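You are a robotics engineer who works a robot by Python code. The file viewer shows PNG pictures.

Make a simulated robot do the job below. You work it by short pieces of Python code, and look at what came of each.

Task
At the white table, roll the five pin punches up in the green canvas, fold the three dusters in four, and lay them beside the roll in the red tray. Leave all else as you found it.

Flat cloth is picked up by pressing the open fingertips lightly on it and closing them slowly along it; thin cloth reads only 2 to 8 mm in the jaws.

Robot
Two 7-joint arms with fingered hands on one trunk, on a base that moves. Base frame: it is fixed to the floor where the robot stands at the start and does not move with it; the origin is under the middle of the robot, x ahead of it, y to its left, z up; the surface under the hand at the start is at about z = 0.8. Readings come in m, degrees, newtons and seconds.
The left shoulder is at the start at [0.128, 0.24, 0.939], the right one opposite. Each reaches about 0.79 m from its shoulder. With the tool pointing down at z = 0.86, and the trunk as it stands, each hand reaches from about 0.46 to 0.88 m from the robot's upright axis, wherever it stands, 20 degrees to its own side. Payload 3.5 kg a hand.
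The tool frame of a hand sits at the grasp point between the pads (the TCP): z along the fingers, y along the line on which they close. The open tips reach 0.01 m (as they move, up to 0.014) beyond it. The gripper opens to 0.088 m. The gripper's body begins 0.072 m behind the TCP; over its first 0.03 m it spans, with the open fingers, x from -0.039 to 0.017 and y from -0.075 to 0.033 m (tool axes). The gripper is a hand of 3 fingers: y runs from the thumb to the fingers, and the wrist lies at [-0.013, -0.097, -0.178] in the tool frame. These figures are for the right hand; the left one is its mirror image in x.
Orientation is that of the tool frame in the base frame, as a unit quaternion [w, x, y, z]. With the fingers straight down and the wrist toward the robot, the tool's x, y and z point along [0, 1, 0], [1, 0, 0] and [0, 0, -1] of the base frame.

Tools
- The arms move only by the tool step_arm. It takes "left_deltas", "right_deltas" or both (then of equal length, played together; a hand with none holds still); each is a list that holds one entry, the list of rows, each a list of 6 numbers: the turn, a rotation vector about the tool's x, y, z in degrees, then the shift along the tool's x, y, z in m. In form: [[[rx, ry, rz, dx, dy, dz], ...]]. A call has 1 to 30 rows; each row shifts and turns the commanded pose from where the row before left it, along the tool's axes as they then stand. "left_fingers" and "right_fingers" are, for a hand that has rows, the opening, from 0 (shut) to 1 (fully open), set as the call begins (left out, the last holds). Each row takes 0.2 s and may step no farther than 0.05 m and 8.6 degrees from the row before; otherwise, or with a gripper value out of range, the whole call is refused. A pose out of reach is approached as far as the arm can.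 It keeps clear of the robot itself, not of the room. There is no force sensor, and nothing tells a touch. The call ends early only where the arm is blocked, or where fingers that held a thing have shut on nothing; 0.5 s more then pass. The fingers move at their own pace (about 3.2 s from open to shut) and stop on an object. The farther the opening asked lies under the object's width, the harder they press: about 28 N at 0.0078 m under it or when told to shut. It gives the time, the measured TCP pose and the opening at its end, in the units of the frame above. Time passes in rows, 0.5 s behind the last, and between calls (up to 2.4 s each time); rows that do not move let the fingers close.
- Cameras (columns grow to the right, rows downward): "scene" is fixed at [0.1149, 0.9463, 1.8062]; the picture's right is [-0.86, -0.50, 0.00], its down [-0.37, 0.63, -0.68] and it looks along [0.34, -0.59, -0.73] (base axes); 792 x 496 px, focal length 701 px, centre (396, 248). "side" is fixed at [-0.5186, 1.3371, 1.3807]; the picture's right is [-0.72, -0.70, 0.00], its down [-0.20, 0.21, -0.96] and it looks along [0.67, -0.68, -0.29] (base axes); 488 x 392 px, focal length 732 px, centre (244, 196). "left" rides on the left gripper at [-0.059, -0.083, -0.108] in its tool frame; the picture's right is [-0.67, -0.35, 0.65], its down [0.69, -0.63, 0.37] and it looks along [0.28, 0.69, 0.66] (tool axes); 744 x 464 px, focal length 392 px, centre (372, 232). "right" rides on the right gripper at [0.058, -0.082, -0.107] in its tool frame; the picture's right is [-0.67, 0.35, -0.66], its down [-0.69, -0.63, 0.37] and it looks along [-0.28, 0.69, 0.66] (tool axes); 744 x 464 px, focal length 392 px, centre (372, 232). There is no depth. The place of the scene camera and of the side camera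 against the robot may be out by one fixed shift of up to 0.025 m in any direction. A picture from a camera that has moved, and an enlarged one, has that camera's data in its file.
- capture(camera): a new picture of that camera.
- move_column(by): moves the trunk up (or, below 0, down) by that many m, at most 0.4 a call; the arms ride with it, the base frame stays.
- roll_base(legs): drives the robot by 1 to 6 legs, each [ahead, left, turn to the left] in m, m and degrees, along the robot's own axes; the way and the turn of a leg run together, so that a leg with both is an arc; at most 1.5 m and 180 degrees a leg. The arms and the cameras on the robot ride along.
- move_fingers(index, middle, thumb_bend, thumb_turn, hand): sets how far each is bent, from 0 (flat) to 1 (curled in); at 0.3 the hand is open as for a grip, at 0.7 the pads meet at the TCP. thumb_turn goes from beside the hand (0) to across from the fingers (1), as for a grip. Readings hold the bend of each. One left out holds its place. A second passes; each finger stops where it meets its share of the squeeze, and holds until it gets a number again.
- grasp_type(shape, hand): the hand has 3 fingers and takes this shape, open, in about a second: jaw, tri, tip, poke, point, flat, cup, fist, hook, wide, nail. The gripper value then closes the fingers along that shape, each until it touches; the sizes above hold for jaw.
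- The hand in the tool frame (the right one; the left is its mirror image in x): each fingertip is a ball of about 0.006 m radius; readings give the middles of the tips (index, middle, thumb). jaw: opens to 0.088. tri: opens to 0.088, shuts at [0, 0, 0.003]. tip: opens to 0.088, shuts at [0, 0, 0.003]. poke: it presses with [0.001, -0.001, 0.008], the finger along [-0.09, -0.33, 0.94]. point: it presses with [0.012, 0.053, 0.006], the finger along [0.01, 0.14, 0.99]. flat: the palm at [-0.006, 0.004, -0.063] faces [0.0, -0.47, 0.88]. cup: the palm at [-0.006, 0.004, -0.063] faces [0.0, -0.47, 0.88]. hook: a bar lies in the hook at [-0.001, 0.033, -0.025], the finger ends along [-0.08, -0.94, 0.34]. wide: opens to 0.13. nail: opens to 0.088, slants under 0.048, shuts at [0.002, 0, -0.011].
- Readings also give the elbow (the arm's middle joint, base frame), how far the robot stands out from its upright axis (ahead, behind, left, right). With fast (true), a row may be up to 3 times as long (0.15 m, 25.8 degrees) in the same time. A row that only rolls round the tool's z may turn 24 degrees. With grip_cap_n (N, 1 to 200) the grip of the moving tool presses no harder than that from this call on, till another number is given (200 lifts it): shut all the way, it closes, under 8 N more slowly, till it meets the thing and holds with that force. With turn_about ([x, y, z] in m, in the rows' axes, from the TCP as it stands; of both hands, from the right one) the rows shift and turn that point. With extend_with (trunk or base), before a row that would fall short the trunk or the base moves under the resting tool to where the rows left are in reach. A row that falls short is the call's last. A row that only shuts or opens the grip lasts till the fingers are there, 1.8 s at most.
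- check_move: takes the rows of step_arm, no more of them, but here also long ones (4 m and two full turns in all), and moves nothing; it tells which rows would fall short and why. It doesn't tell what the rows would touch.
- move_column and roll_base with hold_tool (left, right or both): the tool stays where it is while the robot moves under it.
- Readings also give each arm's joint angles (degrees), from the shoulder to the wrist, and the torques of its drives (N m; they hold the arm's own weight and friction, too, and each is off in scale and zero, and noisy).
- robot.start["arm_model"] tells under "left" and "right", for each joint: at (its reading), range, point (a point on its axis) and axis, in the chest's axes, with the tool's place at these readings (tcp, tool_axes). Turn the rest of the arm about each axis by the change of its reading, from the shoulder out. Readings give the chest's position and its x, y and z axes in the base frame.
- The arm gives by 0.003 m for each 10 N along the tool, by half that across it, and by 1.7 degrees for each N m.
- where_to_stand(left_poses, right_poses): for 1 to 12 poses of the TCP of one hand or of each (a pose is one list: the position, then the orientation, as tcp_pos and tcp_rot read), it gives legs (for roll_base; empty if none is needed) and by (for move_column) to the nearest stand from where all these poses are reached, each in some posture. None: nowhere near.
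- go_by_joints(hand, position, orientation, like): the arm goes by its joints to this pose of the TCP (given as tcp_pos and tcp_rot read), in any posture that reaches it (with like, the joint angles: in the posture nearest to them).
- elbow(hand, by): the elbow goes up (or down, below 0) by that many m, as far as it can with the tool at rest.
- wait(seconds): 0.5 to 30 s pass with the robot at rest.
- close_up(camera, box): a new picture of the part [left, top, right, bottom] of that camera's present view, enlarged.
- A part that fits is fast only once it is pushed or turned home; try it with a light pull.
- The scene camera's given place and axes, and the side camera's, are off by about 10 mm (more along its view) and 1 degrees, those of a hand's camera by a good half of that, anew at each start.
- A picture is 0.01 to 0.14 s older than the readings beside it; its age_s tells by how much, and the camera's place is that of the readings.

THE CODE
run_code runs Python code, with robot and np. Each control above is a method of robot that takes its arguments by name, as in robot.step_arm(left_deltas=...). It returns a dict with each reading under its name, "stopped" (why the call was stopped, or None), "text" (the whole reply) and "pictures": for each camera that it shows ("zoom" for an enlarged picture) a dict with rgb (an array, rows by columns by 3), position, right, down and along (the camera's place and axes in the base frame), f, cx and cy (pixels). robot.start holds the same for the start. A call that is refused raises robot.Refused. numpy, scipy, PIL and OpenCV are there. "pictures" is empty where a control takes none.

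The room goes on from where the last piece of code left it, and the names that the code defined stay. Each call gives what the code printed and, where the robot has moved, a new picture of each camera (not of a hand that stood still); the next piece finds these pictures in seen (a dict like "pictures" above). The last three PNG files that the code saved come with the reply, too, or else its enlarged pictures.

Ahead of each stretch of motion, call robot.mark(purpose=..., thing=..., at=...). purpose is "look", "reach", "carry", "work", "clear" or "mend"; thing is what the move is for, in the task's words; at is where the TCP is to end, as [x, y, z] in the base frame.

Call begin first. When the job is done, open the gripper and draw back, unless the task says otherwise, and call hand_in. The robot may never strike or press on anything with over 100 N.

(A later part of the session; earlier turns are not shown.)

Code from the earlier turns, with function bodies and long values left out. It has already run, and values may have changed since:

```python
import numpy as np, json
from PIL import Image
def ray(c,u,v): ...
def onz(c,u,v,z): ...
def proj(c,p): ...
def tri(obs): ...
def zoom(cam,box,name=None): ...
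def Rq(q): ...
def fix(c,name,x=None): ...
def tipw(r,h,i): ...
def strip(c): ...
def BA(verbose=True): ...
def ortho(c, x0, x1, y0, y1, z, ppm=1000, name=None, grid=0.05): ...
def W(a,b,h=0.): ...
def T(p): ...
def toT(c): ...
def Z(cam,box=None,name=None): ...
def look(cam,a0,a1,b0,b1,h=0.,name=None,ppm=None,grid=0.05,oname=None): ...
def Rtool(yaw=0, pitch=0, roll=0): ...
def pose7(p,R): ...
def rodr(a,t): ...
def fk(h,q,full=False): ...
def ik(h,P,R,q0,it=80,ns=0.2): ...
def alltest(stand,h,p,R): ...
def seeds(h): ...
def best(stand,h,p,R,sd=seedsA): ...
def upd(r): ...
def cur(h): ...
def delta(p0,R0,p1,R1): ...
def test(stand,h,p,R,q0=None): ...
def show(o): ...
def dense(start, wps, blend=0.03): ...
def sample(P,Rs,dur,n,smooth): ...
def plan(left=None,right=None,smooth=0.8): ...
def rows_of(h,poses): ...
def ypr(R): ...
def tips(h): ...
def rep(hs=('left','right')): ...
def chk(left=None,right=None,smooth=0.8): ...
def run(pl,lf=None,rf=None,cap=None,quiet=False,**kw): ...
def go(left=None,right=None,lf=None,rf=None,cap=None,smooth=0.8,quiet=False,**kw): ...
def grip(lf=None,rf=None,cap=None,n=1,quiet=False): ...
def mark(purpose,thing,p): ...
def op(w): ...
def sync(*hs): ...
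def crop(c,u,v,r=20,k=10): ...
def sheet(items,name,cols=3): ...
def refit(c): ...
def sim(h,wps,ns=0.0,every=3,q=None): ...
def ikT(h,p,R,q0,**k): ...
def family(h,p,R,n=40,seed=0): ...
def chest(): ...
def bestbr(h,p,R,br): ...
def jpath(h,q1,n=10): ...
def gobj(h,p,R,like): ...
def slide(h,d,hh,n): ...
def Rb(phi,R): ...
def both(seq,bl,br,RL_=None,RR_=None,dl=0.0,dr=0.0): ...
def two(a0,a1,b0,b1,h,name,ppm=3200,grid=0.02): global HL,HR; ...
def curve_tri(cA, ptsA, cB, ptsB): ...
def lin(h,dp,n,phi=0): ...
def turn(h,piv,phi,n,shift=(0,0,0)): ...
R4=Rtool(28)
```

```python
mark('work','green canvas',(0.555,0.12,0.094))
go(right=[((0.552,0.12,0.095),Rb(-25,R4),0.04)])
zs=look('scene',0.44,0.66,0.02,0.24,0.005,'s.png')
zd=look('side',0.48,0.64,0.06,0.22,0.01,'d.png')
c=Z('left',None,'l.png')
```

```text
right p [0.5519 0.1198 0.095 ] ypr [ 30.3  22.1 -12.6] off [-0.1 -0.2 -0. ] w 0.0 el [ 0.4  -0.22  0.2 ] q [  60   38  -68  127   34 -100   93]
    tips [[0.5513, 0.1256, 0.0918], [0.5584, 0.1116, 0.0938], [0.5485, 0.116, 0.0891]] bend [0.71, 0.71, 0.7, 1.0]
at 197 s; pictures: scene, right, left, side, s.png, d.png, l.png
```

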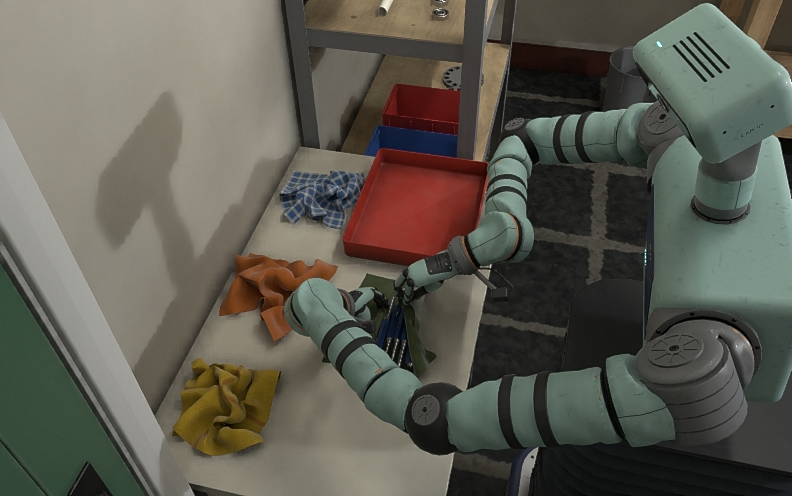

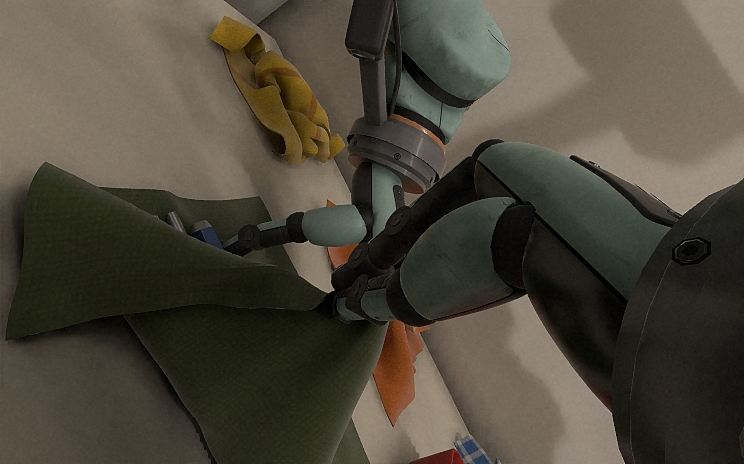

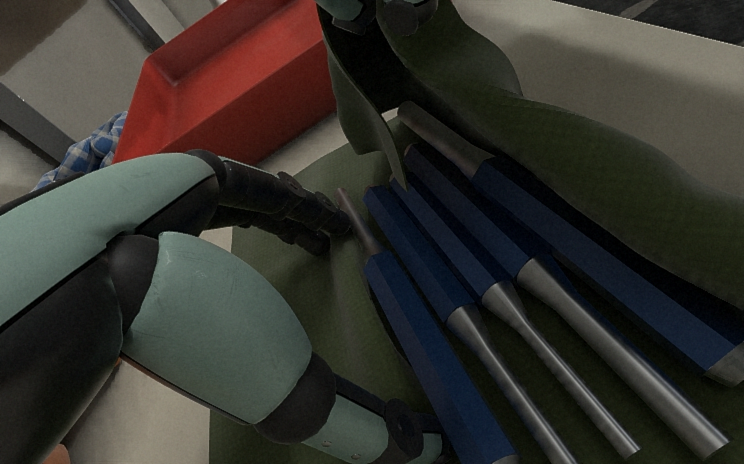

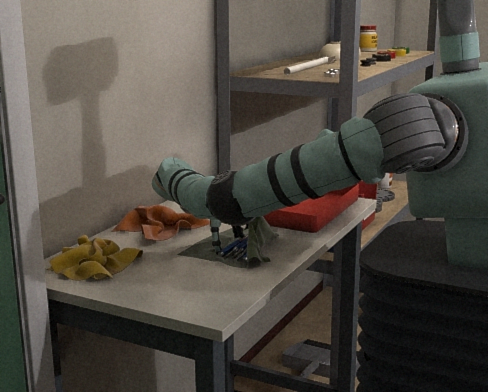

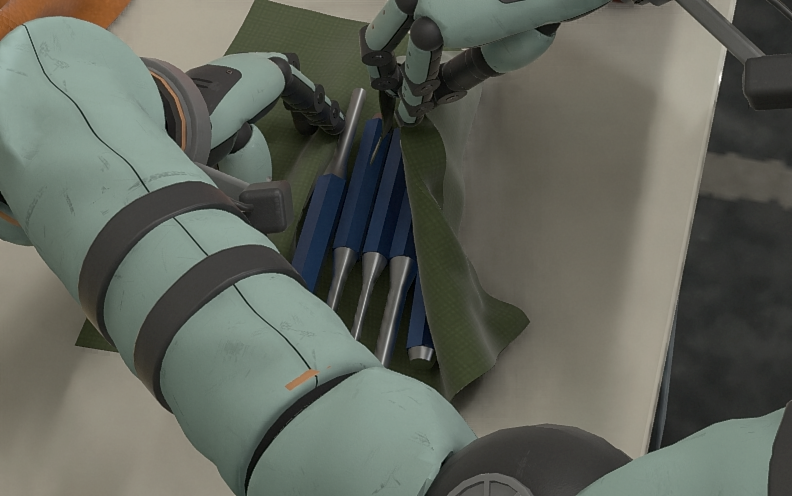

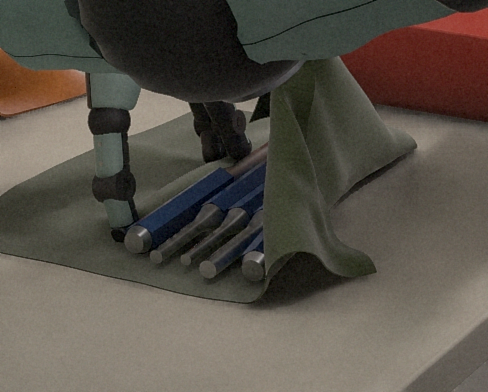

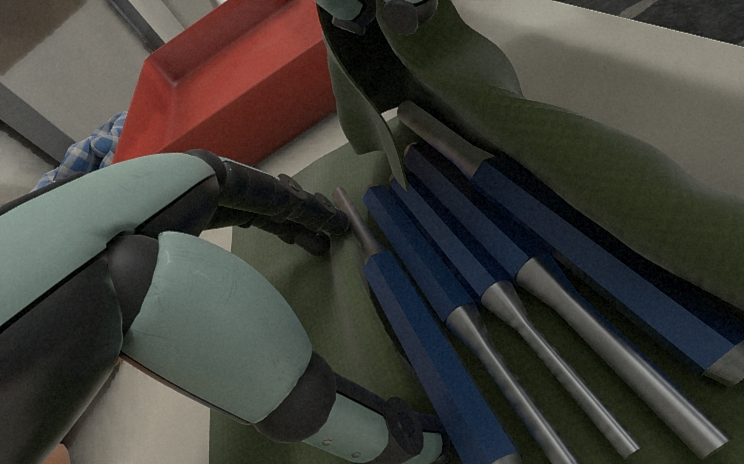

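```python
go(right=[((0.572,0.122,0.100),Rb(-31,R4),0.04)])
zs=look('scene',0.44,0.66,0.02,0.24,0.005,'s.png')
zd=look('side',0.48,0.64,0.06,0.22,0.01,'d.png')
```

```text
right p [0.5713 0.1219 0.0996] ypr [ 31.5  27.1 -15.5] off [-0.7 -0.1 -0.4] w 0.0 el [ 0.4  -0.22  0.2 ] q [ 61  38 -69 125  26 -96  92]
    tips [[0.5709, 0.1277, 0.0964], [0.5778, 0.1137, 0.099], [0.5685, 0.1181, 0.0934]] bend [0.71, 0.71, 0.7, 1.0]
at 203 s; pictures: scene, right, side, s.png, d.png
```

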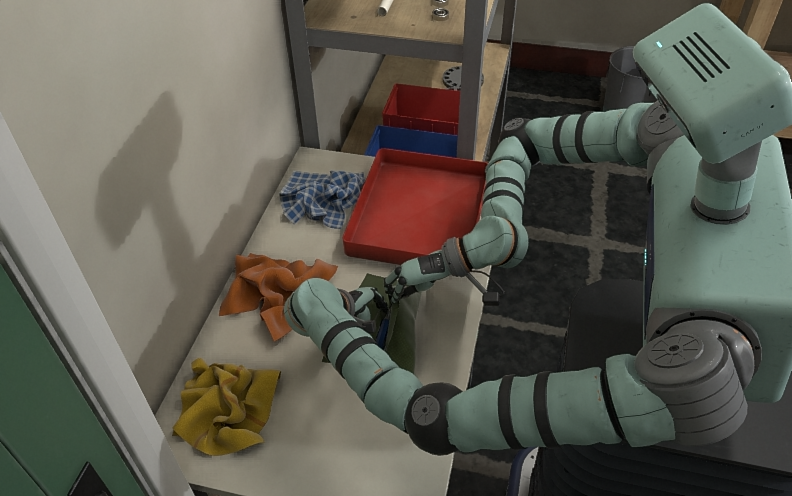

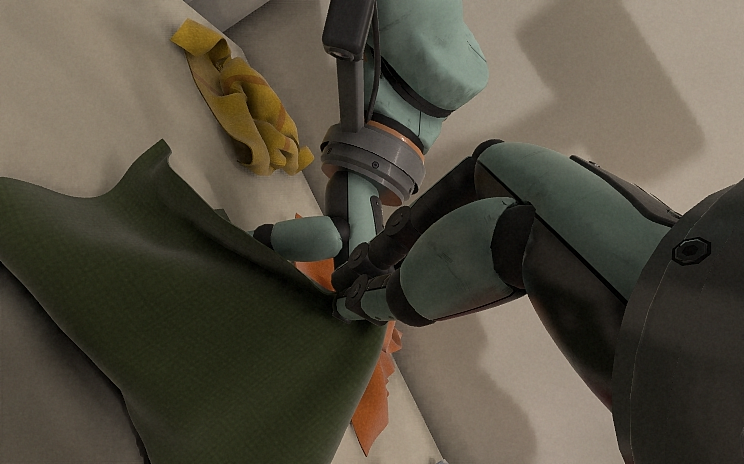

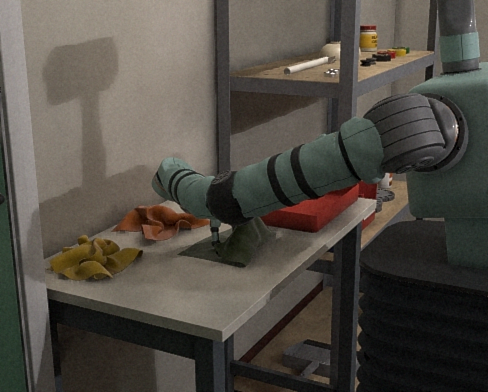

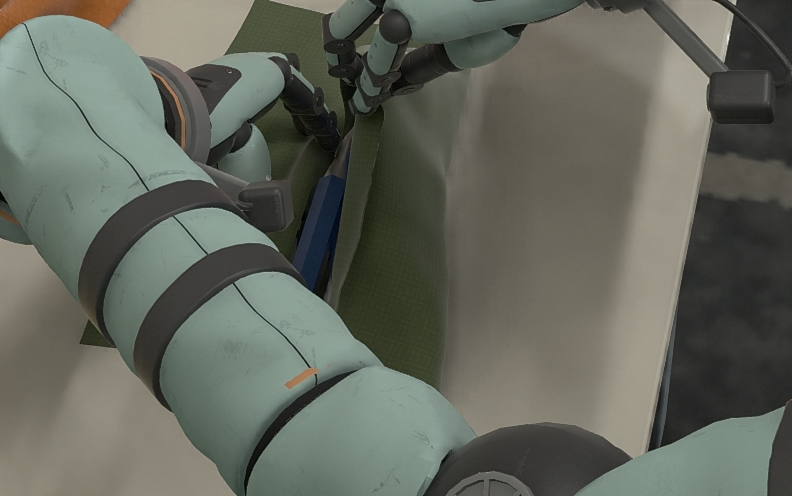

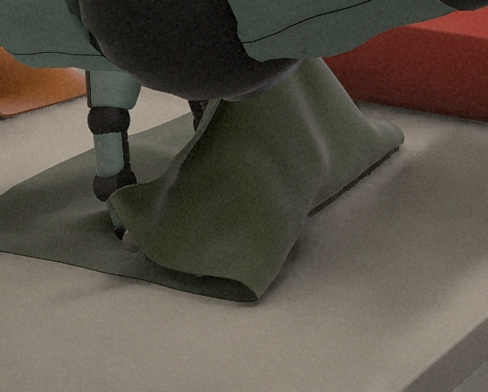

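```python
c=Z('left',None,'l.png')
im=np.array(c['rgb']).astype(float)/255
Image.fromarray((255*im**0.55).astype('u1')).save('l.png')
z=Z('left',[300,60,744,400]);Image.fromarray((255*(z['rgb']/255.)**0.55).astype('u1')).save('l2.png')
```

```text
at 206 s; pictures: l.png, l2.png
```

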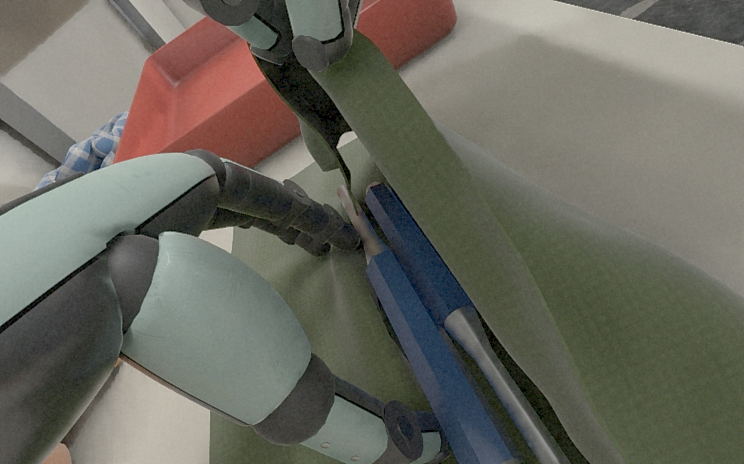

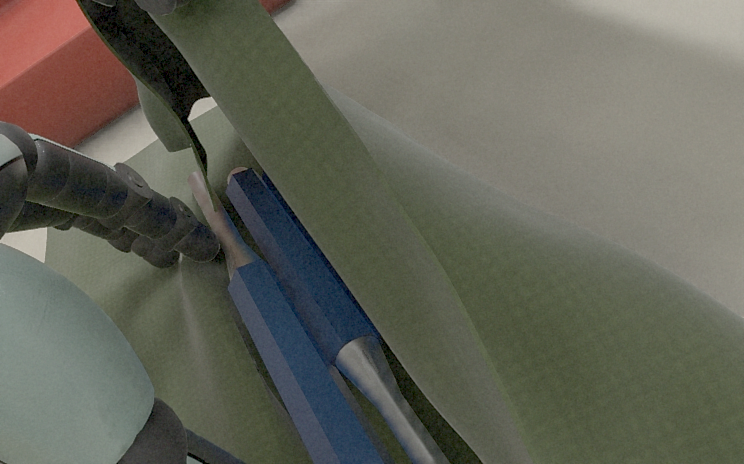

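```python
z=Z('left',[400,270,640,464]);Image.fromarray((255*(z['rgb']/255.)**0.45).astype('u1')).save('l.png')
z=Z('left',[300,130,500,300]);Image.fromarray((255*(z['rgb']/255.)**0.45).astype('u1')).save('l2.png')
zd=look('side',0.52,0.62,0.16,0.23,0.005);Image.fromarray((255*(zd['rgb']/255.)**0.45).astype('u1')).save('d.png')
rep()
```

```text
left p [0.6047 0.1251 0.0102] ypr [-90.    2.6 -18. ] off [0.7 0.1 2.2] w 0.0752 el [0.44 0.4  0.21] q [ 69  22 -54  54 127 -87 -26]
    tips [[0.5984, 0.0843, 0.0096], [0.6124, 0.0748, 0.0068], [0.6031, 0.1713, 0.0072]] bend [0.37, 0.3, 0.38, 0.98]
right p [0.5713 0.1219 0.0996] ypr [ 31.5  27.1 -15.5] off [-0.7 -0.1 -0.4] w 0.0 el [ 0.4  -0.22  0.2 ] q [ 61  38 -69 125  26 -96  92]
    tips [[0.5709, 0.1277, 0.0964], [0.5778, 0.1137, 0.099], [0.5685, 0.1181, 0.0934]] bend [0.71, 0.71, 0.7, 1.0]
at 209 s; pictures: l.png, l2.png, d.png
```

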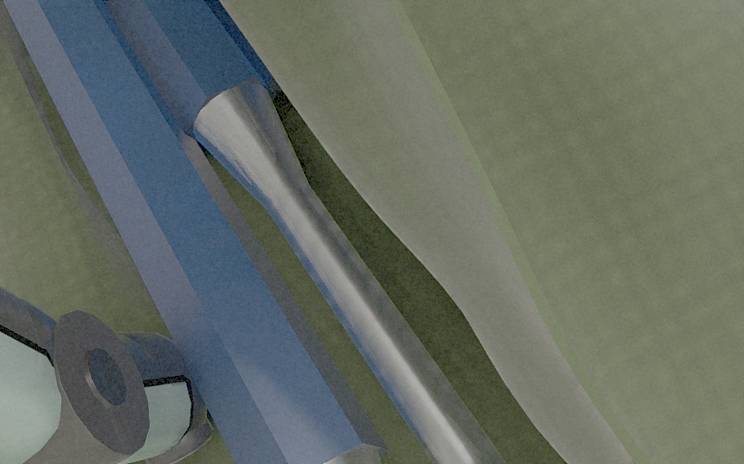

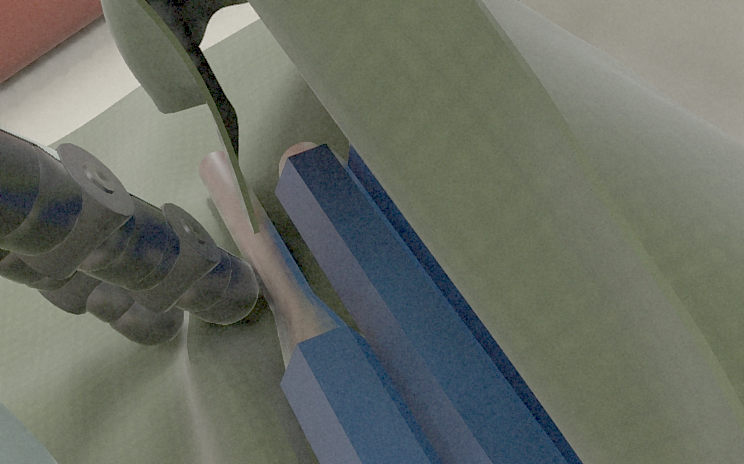

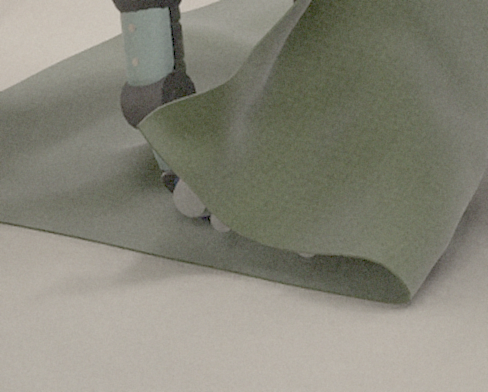

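```python
cr=Z('right');Image.fromarray((255*(cr['rgb']/255.)**0.5).astype('u1')).save('r.png')
zd=look('side',0.50,0.60,0.0,0.23,0.01);Image.fromarray((255*(zd['rgb']/255.)**0.55).astype('u1')).resize((976,784),Image.BICUBIC).save('d.png')
zs=look('scene',0.49,0.62,0.0,0.23,0.01);Image.fromarray((255*(zs['rgb']/255.)**0.55).astype('u1')).save('s.png')
```

```text
at 213 s; pictures: r.png, d.png, s.png
```

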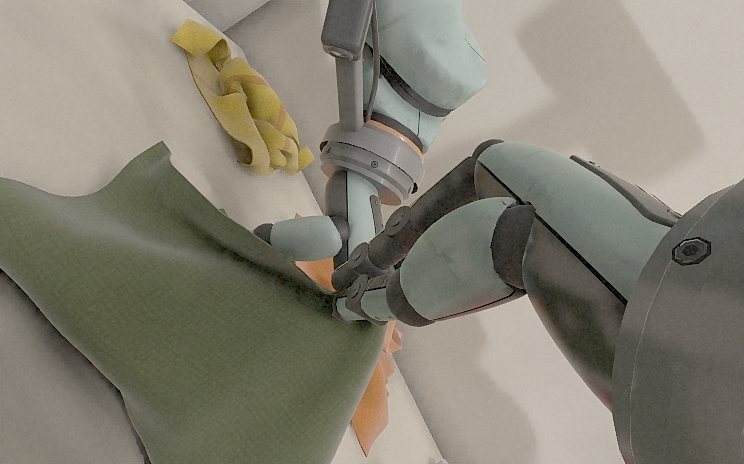

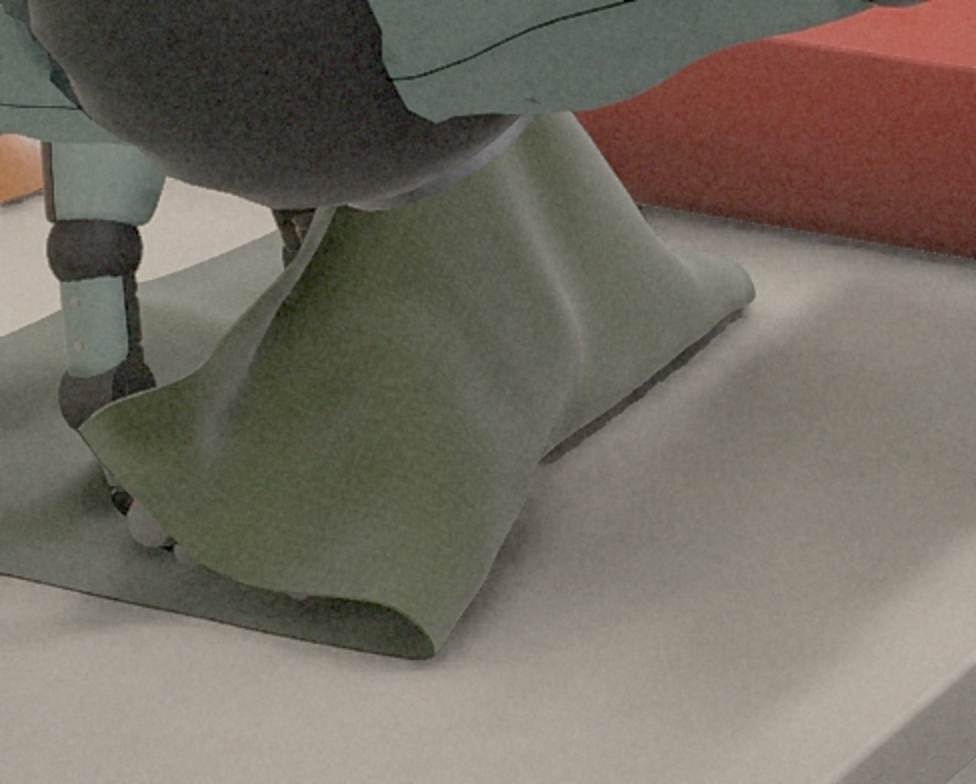

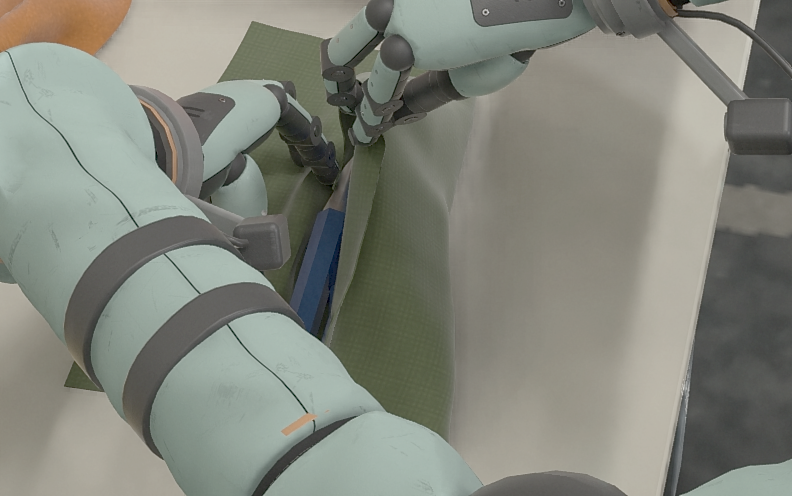

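```python
print(tri([(zd,578/2,335/2),(zs,450,208)]))
print(tri([(zd,543/2,460/2),(cr,122,390)]))
for nm,(u,v) in dict(l=(432,657),k=(543,463),r=(750,305)).items(): print(nm,onz(zd,u/2,v/2,0.001))
print(onz(zs,452,300,0.01),onz(zs,450,420,0.01),onz(zs,480,110,0.005))
print(onz(zs,252,21,0.001),onz(zs,64,386,0.001))
```

```text
(array([0.5393, 0.1047, 0.0272]), array([0.0008, 0.0008]))
(array([0.5377, 0.1275, 0.0097]), array([0.0017, 0.0017]))
l [0.5171 0.211  0.001 ]
k [0.5446 0.1114 0.001 ]
r [0.5478 0.009  0.001 ]
[0.5296 0.1395 0.01  ] [0.5167 0.1995 0.01  ] [0.5418 0.0286 0.005 ]
[ 0.6593 -0.0033  0.001 ] [0.6807 0.2152 0.001 ]
at 213 s; pictures: none, as the robot has not moved
```

```python
def gam(z,name,g=0.55): Image.fromarray((255*(z['rgb']/255.)**g).astype('u1')).save(name)
mark('work','green canvas',(0.572,0.135,0.113))
go(right=[((0.571,0.134,0.113),Rb(-33,R4),0.035)])
zd=look('side',0.50,0.62,0.04,0.23,0.02);gam(zd,'d.png')
gam(Z('left'),'l.png')
```

```text
right p [0.5704 0.1339 0.1125] ypr [ 32.3  28.9 -17.2] off [-0.6 -0.1 -0.5] w 0.0 el [ 0.41 -0.21  0.19] q [ 61  35 -69 125  26 -99  92]
    tips [[0.5702, 0.1397, 0.1092], [0.577, 0.1257, 0.1122], [0.5679, 0.1301, 0.1062]] bend [0.71, 0.71, 0.7, 1.0]
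at 216 s; pictures: scene, right, side, d.png, l.png
```

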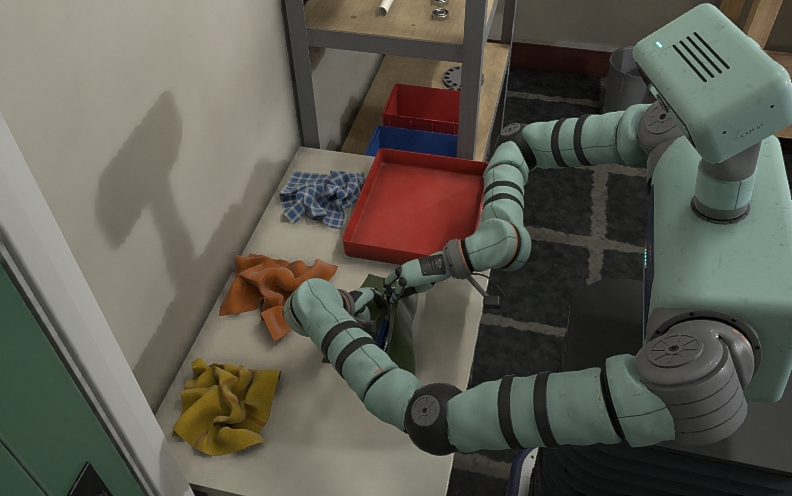

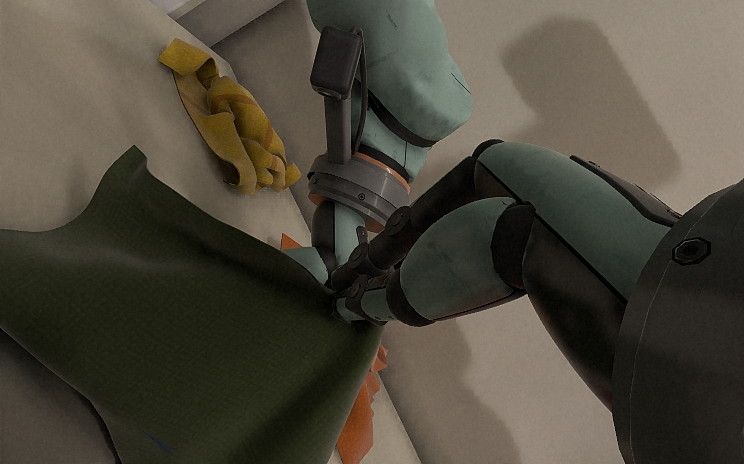

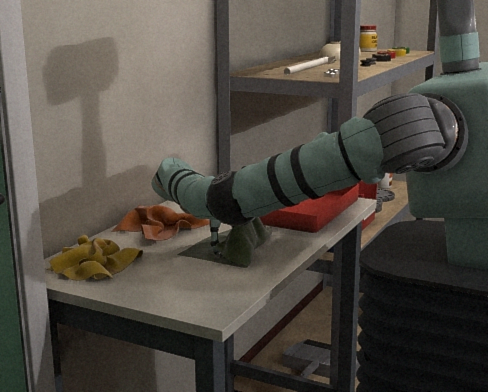

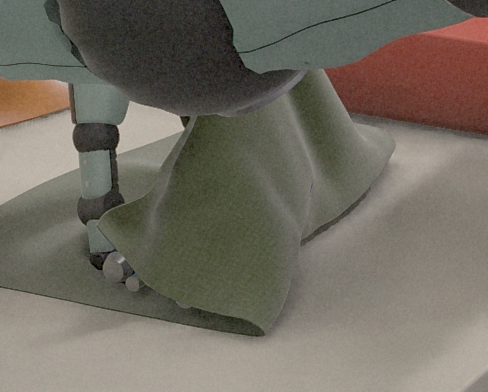

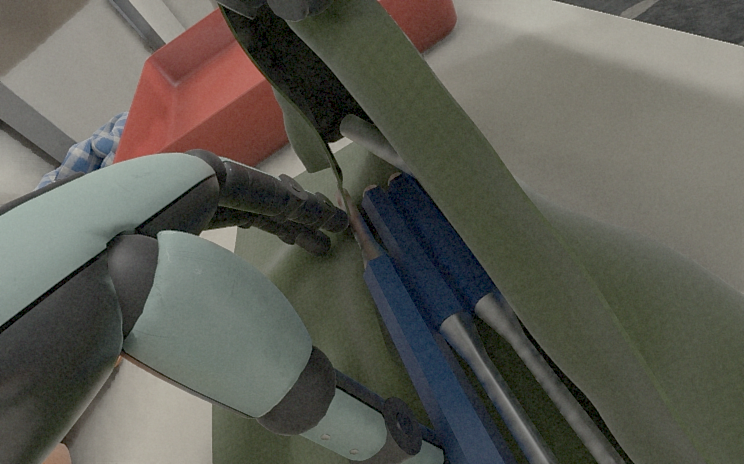

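```python
mark('work','green canvas',(0.571,0.108,0.113))
go(right=[((0.571,0.108,0.113),Rb(-33,R4),0.035)])
zd=look('side',0.50,0.62,0.04,0.23,0.02);gam(zd,'d.png')
gam(Z('left'),'l.png')
```

```text
right p [0.5704 0.1085 0.1129] ypr [ 32.3  28.8 -17.1] off [-0.6  0.5 -0.1] w 0.0 el [ 0.4  -0.23  0.2 ] q [ 61  40 -69 128  25 -96  92]
    tips [[0.5702, 0.1143, 0.1096], [0.5757, 0.0997, 0.1117], [0.5679, 0.1047, 0.1066]] bend [0.71, 0.71, 0.7, 1.0]
at 219 s; pictures: scene, right, side, d.png, l.png
```

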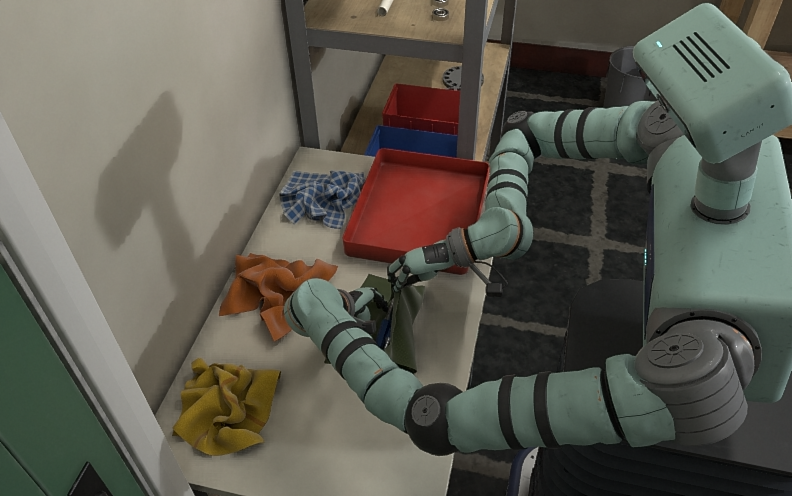

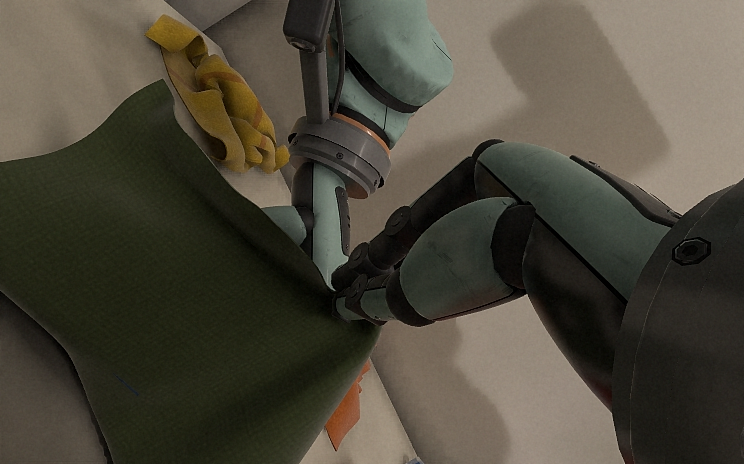

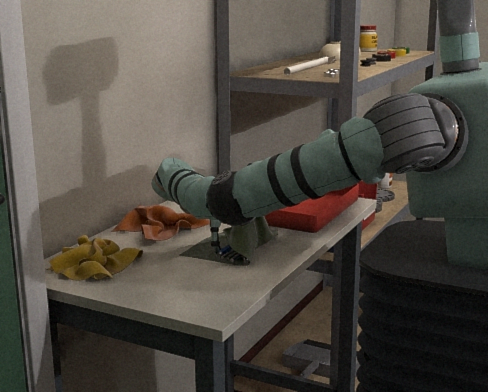

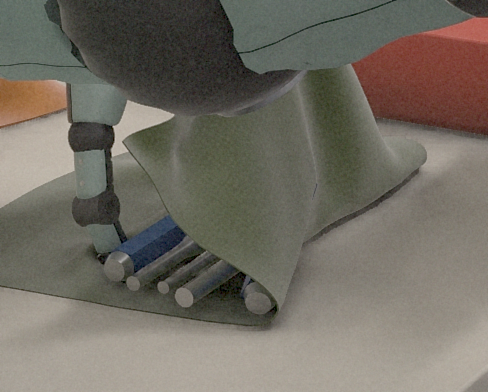

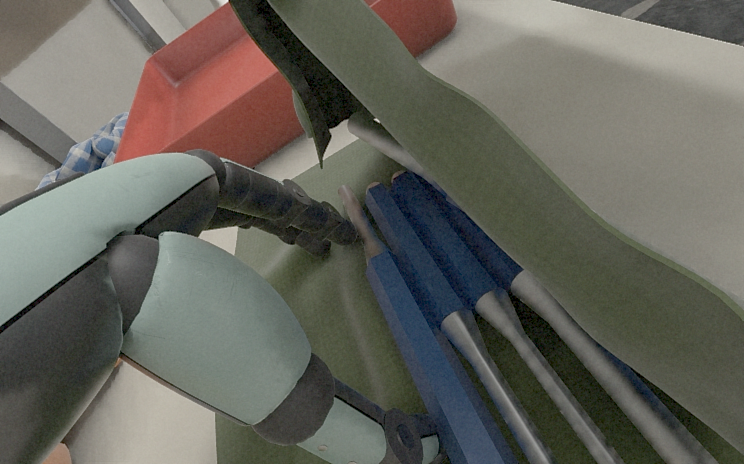

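```python
zs=look('scene',0.49,0.70,-0.01,0.23,0.01);gam(zs,'s.png')
zd=look('side',0.50,0.60,0.15,0.23,0.01);gam(zd,'d.png')
zl=Z('left',[290,80,530,260]);gam(zl,'l.png',0.45)
print(Z('left')['position'])
```

```text
[0.5762 0.2133 0.1232]
at 223 s; pictures: s.png, d.png, l.png
```

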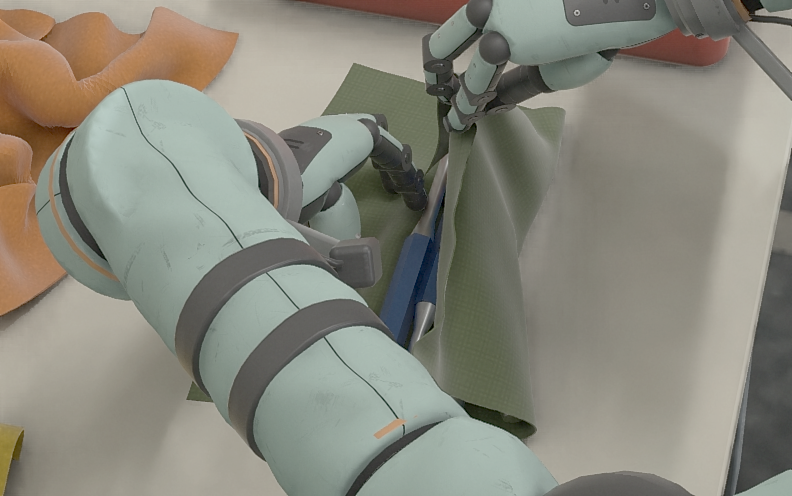

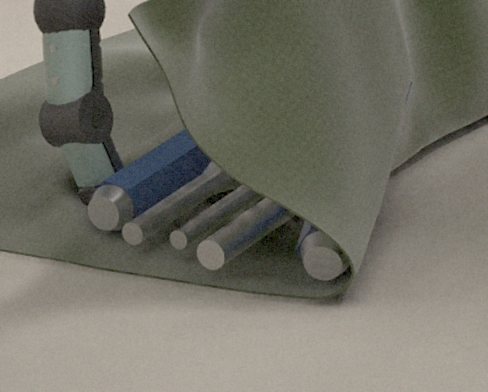

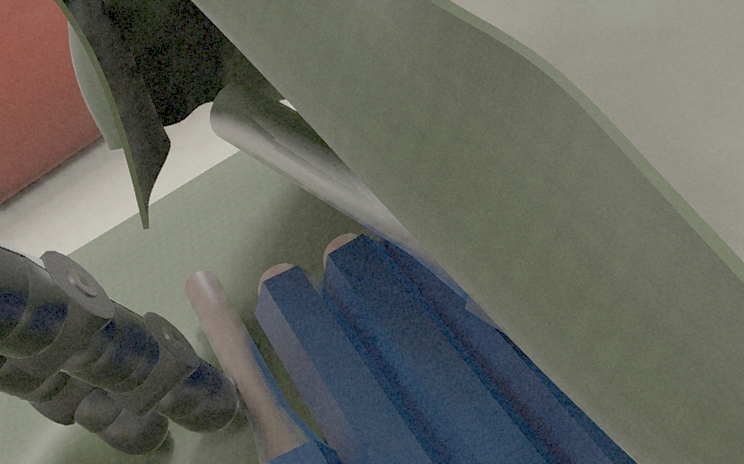

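```python
print(onz(zs,353,63,0.001),onz(zs,186,400,0.001))
for nm,(u,v) in dict(P2=(103,214),P4=(132,234),P5=(178,239),P3=(210,254),P1=(323,263)).items(): print(nm,onz(zd,u,v,0.008),onz(zd,u,v,0.012))
for h in (0.02,0.03,0.04,0.05): print(h,onz(zl,225,110,h))
print(onz(zl,203,280,0.008),onz(zl,278,280,0.008),onz(zl,345,250,0.008))
```

```text
[ 0.6557 -0.0025  0.001 ] [0.6746 0.2165 0.001 ]
P2 [0.5915 0.1922 0.008 ] [0.5864 0.201  0.012 ]
P4 [0.5779 0.201  0.008 ] [0.5728 0.2097 0.012 ]
P5 [0.5656 0.1986 0.008 ] [0.5606 0.2073 0.012 ]
P3 [0.5533 0.2039 0.008 ] [0.5484 0.2126 0.012 ]
P1 [0.5246 0.1962 0.008 ] [0.52   0.2049 0.012 ]
0.02 [0.5666 0.0228 0.02  ]
0.03 [0.5676 0.0412 0.03  ]
0.04 [0.5685 0.0597 0.04  ]
0.05 [0.5694 0.0781 0.05  ]
[0.5886 0.0519 0.008 ] [0.5763 0.0648 0.008 ] [0.5632 0.0682 0.008 ]
at 223 s; pictures: none, as the robot has not moved
```

```python
mark('work','green canvas',(0.573,0.088,0.112))
go(right=[((0.573,0.088,0.112),Rb(-33,R4),0.03)])
zd=look('side',0.50,0.62,0.06,0.23,0.02);gam(zd,'d.png')
gam(Z('left'),'l.png')
```

```text
right p [0.5728 0.0883 0.1118] ypr [ 32.3  28.8 -17.1] off [-0.2  0.3 -0.2] w 0.0 el [ 0.39 -0.25  0.21] q [ 60  45 -68 129  24 -93  91]
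    tips [[0.5726, 0.0942, 0.1085], [0.578, 0.0795, 0.1106], [0.5702, 0.0845, 0.1055]] bend [0.71, 0.71, 0.7, 1.0]
at 226 s; pictures: scene, right, side, d.png, l.png
```

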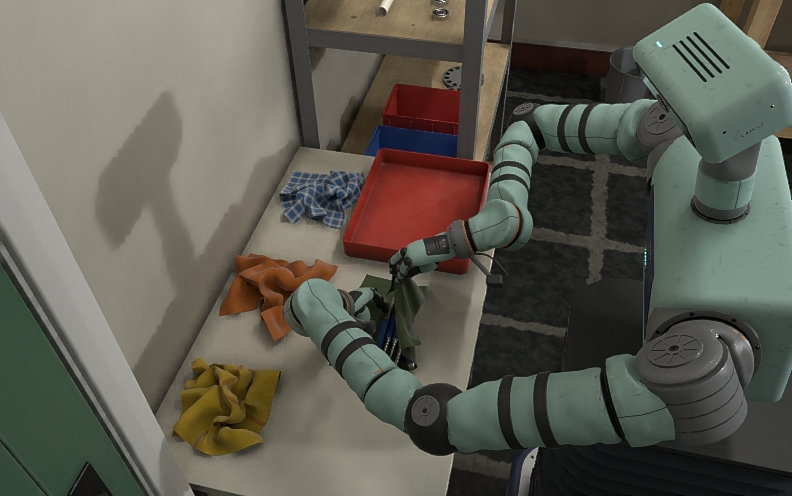

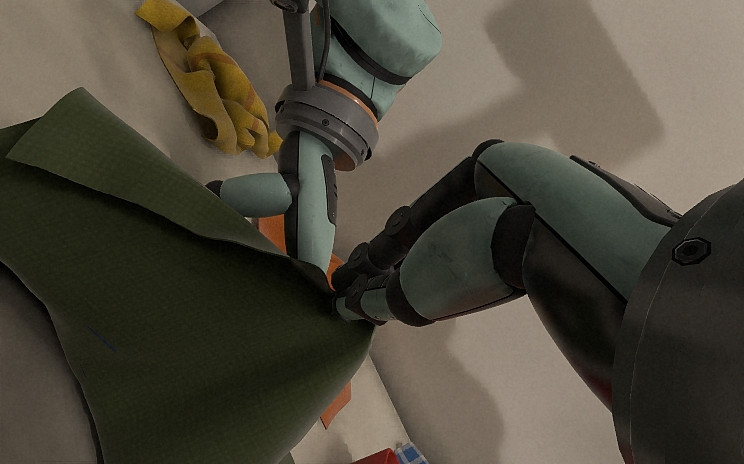

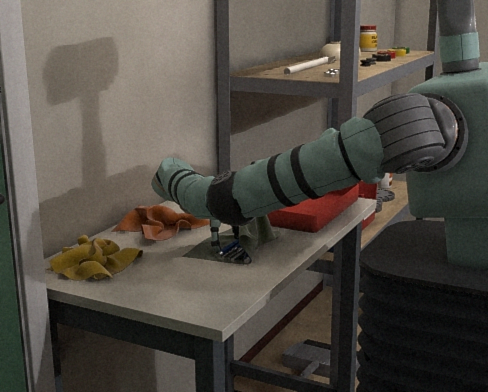

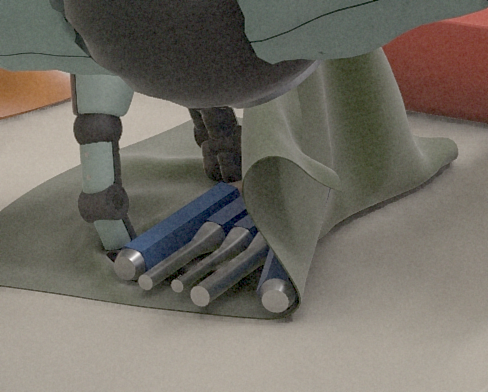

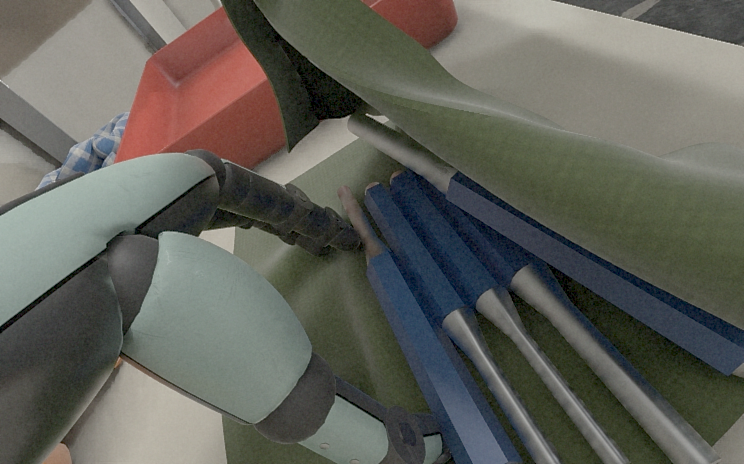

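```python
wp=[((0.535,0.108,0.088),Rb(-22,R4),0.08),((0.48,0.113,0.058),Rb(-8,R4),0.1),((0.442,0.113,0.018),Rb(0,R4),0.08)]
r=chk(right=wp)
```

```text
7 rows: every row is in reach
right fingertips at the last pose, as now bent (base frame): [[0.389, 0.236, 0.815], [0.4, 0.225, 0.814], [0.389, 0.226, 0.814]]
at 228 s; pictures: scene, side
```

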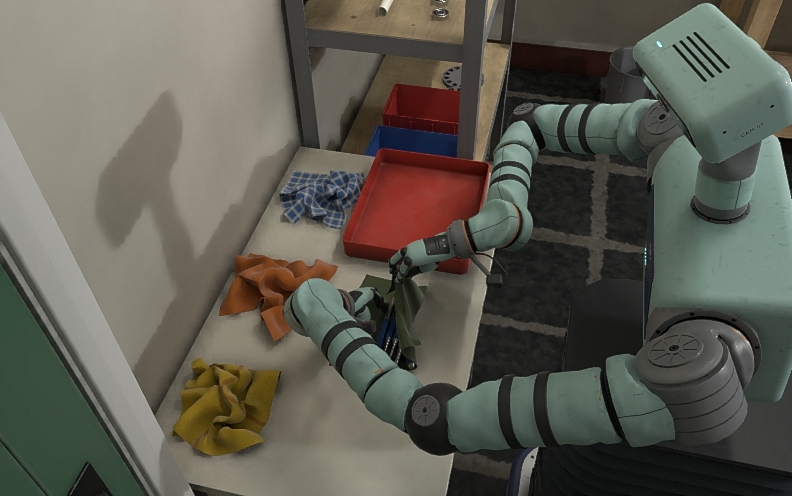

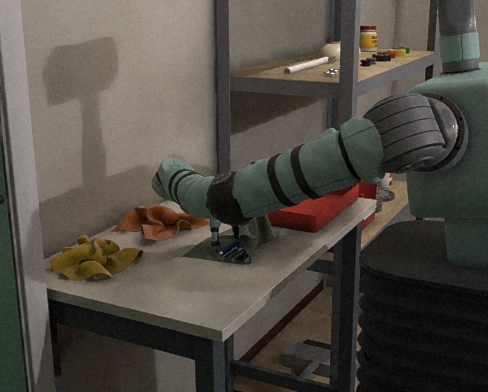

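```python
mark('mend','green canvas',(0.442,0.113,0.018))
go(right=wp)
zd=look('side',0.46,0.62,0.04,0.23,0.01);gam(zd,'d.png')
zs=look('scene',0.42,0.68,0.0,0.23,0.01);gam(zs,'s.png')
gam(Z('left'),'l.png')
```

```text
right p [0.4414 0.1135 0.0176] ypr [28.  -0.1 -0.2] off [-0.6  0.5 -0.4] w 0.0 el [ 0.37 -0.23  0.16] q [  52   36  -70  132   52 -106  100]
    tips [[0.4394, 0.1193, 0.015], [0.4451, 0.1047, 0.0137], [0.4358, 0.1097, 0.0137]] bend [0.71, 0.71, 0.7, 1.0]
at 231 s; pictures: scene, right, left, side, d.png, s.png, l.png
```

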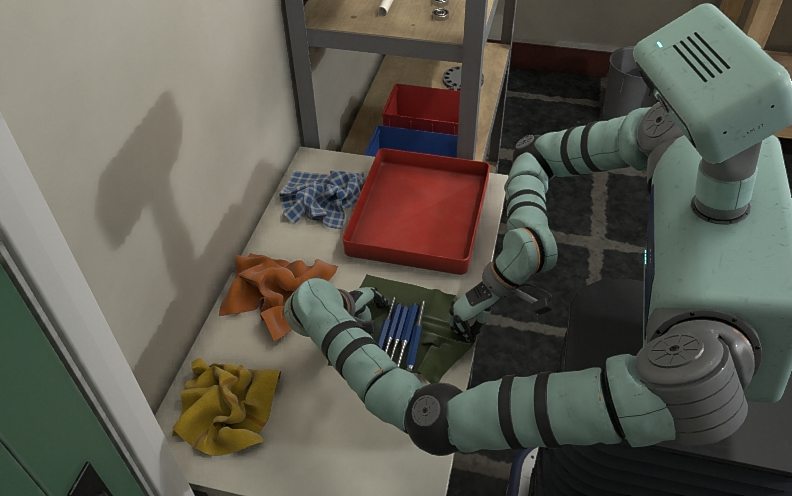

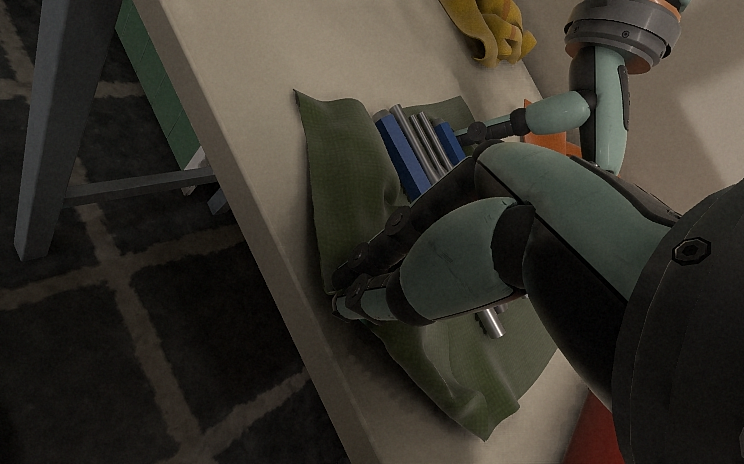

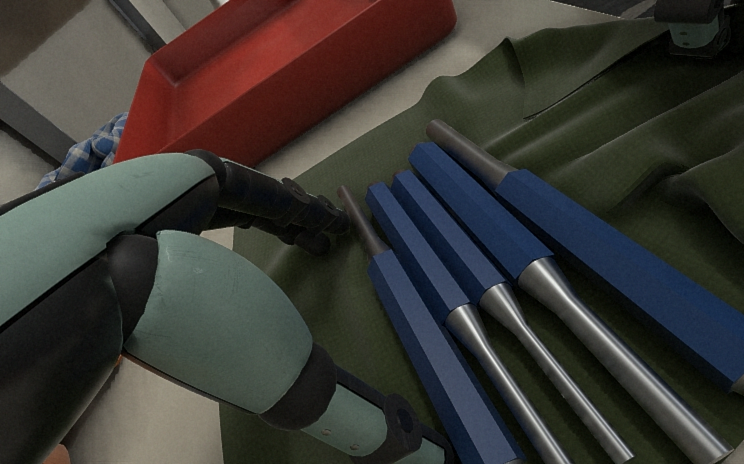

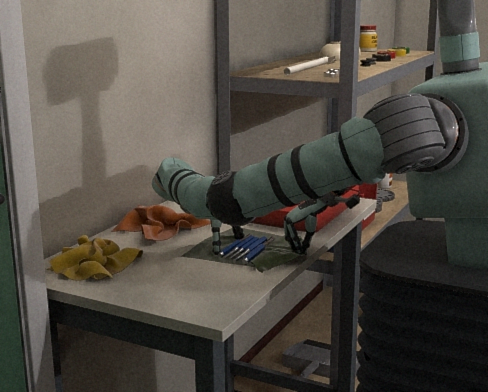

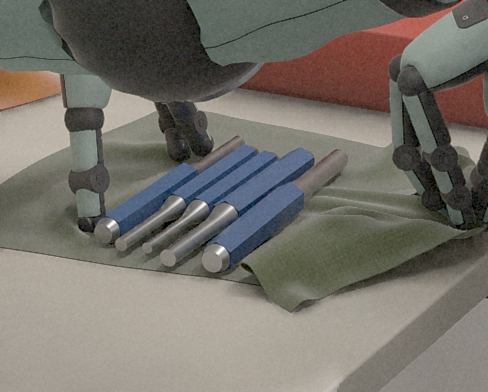

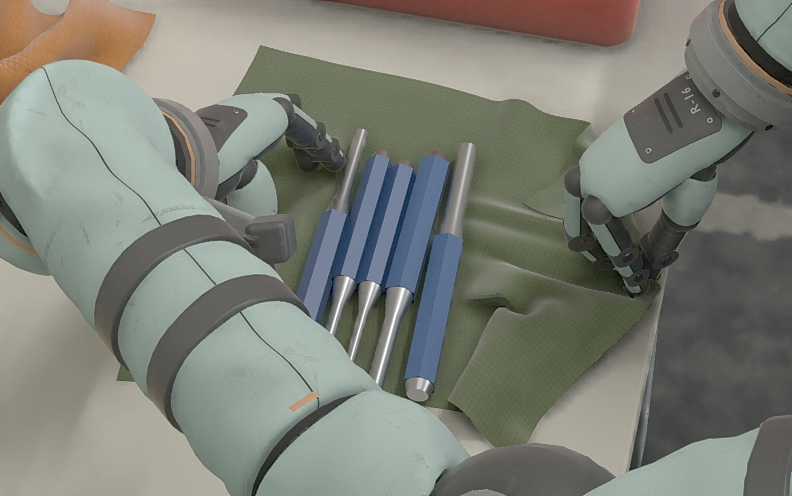

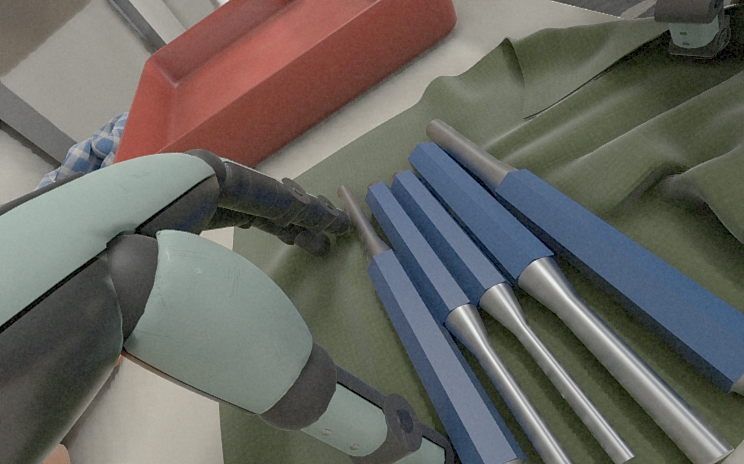

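```python
HL=Z('left');zs=look('scene',0.48,0.64,0.02,0.22,0.008)
a=ortho(HL,0.48,0.63,0.02,0.23,0.009,4500,None,0.01);b=ortho(zs,0.48,0.63,0.02,0.23,0.009,4500,None,0.01)
a.save('a.png');b.save('b.png')
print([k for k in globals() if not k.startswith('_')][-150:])
```

```text
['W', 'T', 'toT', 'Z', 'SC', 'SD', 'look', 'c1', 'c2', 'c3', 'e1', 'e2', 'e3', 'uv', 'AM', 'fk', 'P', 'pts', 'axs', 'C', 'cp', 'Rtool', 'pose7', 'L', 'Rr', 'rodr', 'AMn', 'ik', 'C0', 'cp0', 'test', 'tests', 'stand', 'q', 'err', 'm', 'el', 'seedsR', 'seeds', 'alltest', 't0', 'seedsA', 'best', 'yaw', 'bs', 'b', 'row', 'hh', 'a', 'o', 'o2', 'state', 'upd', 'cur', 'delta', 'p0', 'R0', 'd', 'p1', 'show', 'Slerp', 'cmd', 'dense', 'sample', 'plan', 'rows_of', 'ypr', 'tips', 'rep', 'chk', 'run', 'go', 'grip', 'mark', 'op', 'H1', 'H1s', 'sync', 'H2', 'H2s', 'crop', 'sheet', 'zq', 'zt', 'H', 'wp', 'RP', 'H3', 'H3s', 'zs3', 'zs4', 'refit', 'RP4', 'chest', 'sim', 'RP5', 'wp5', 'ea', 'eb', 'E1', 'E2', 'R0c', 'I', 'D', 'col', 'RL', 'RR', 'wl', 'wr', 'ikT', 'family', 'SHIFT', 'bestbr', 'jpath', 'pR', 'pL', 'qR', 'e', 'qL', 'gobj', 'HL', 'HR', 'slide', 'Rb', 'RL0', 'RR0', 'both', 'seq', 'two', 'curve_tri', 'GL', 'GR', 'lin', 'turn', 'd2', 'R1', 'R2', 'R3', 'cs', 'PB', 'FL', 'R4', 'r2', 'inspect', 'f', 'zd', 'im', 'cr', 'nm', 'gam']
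at 231 s; pictures: a.png, b.png
```

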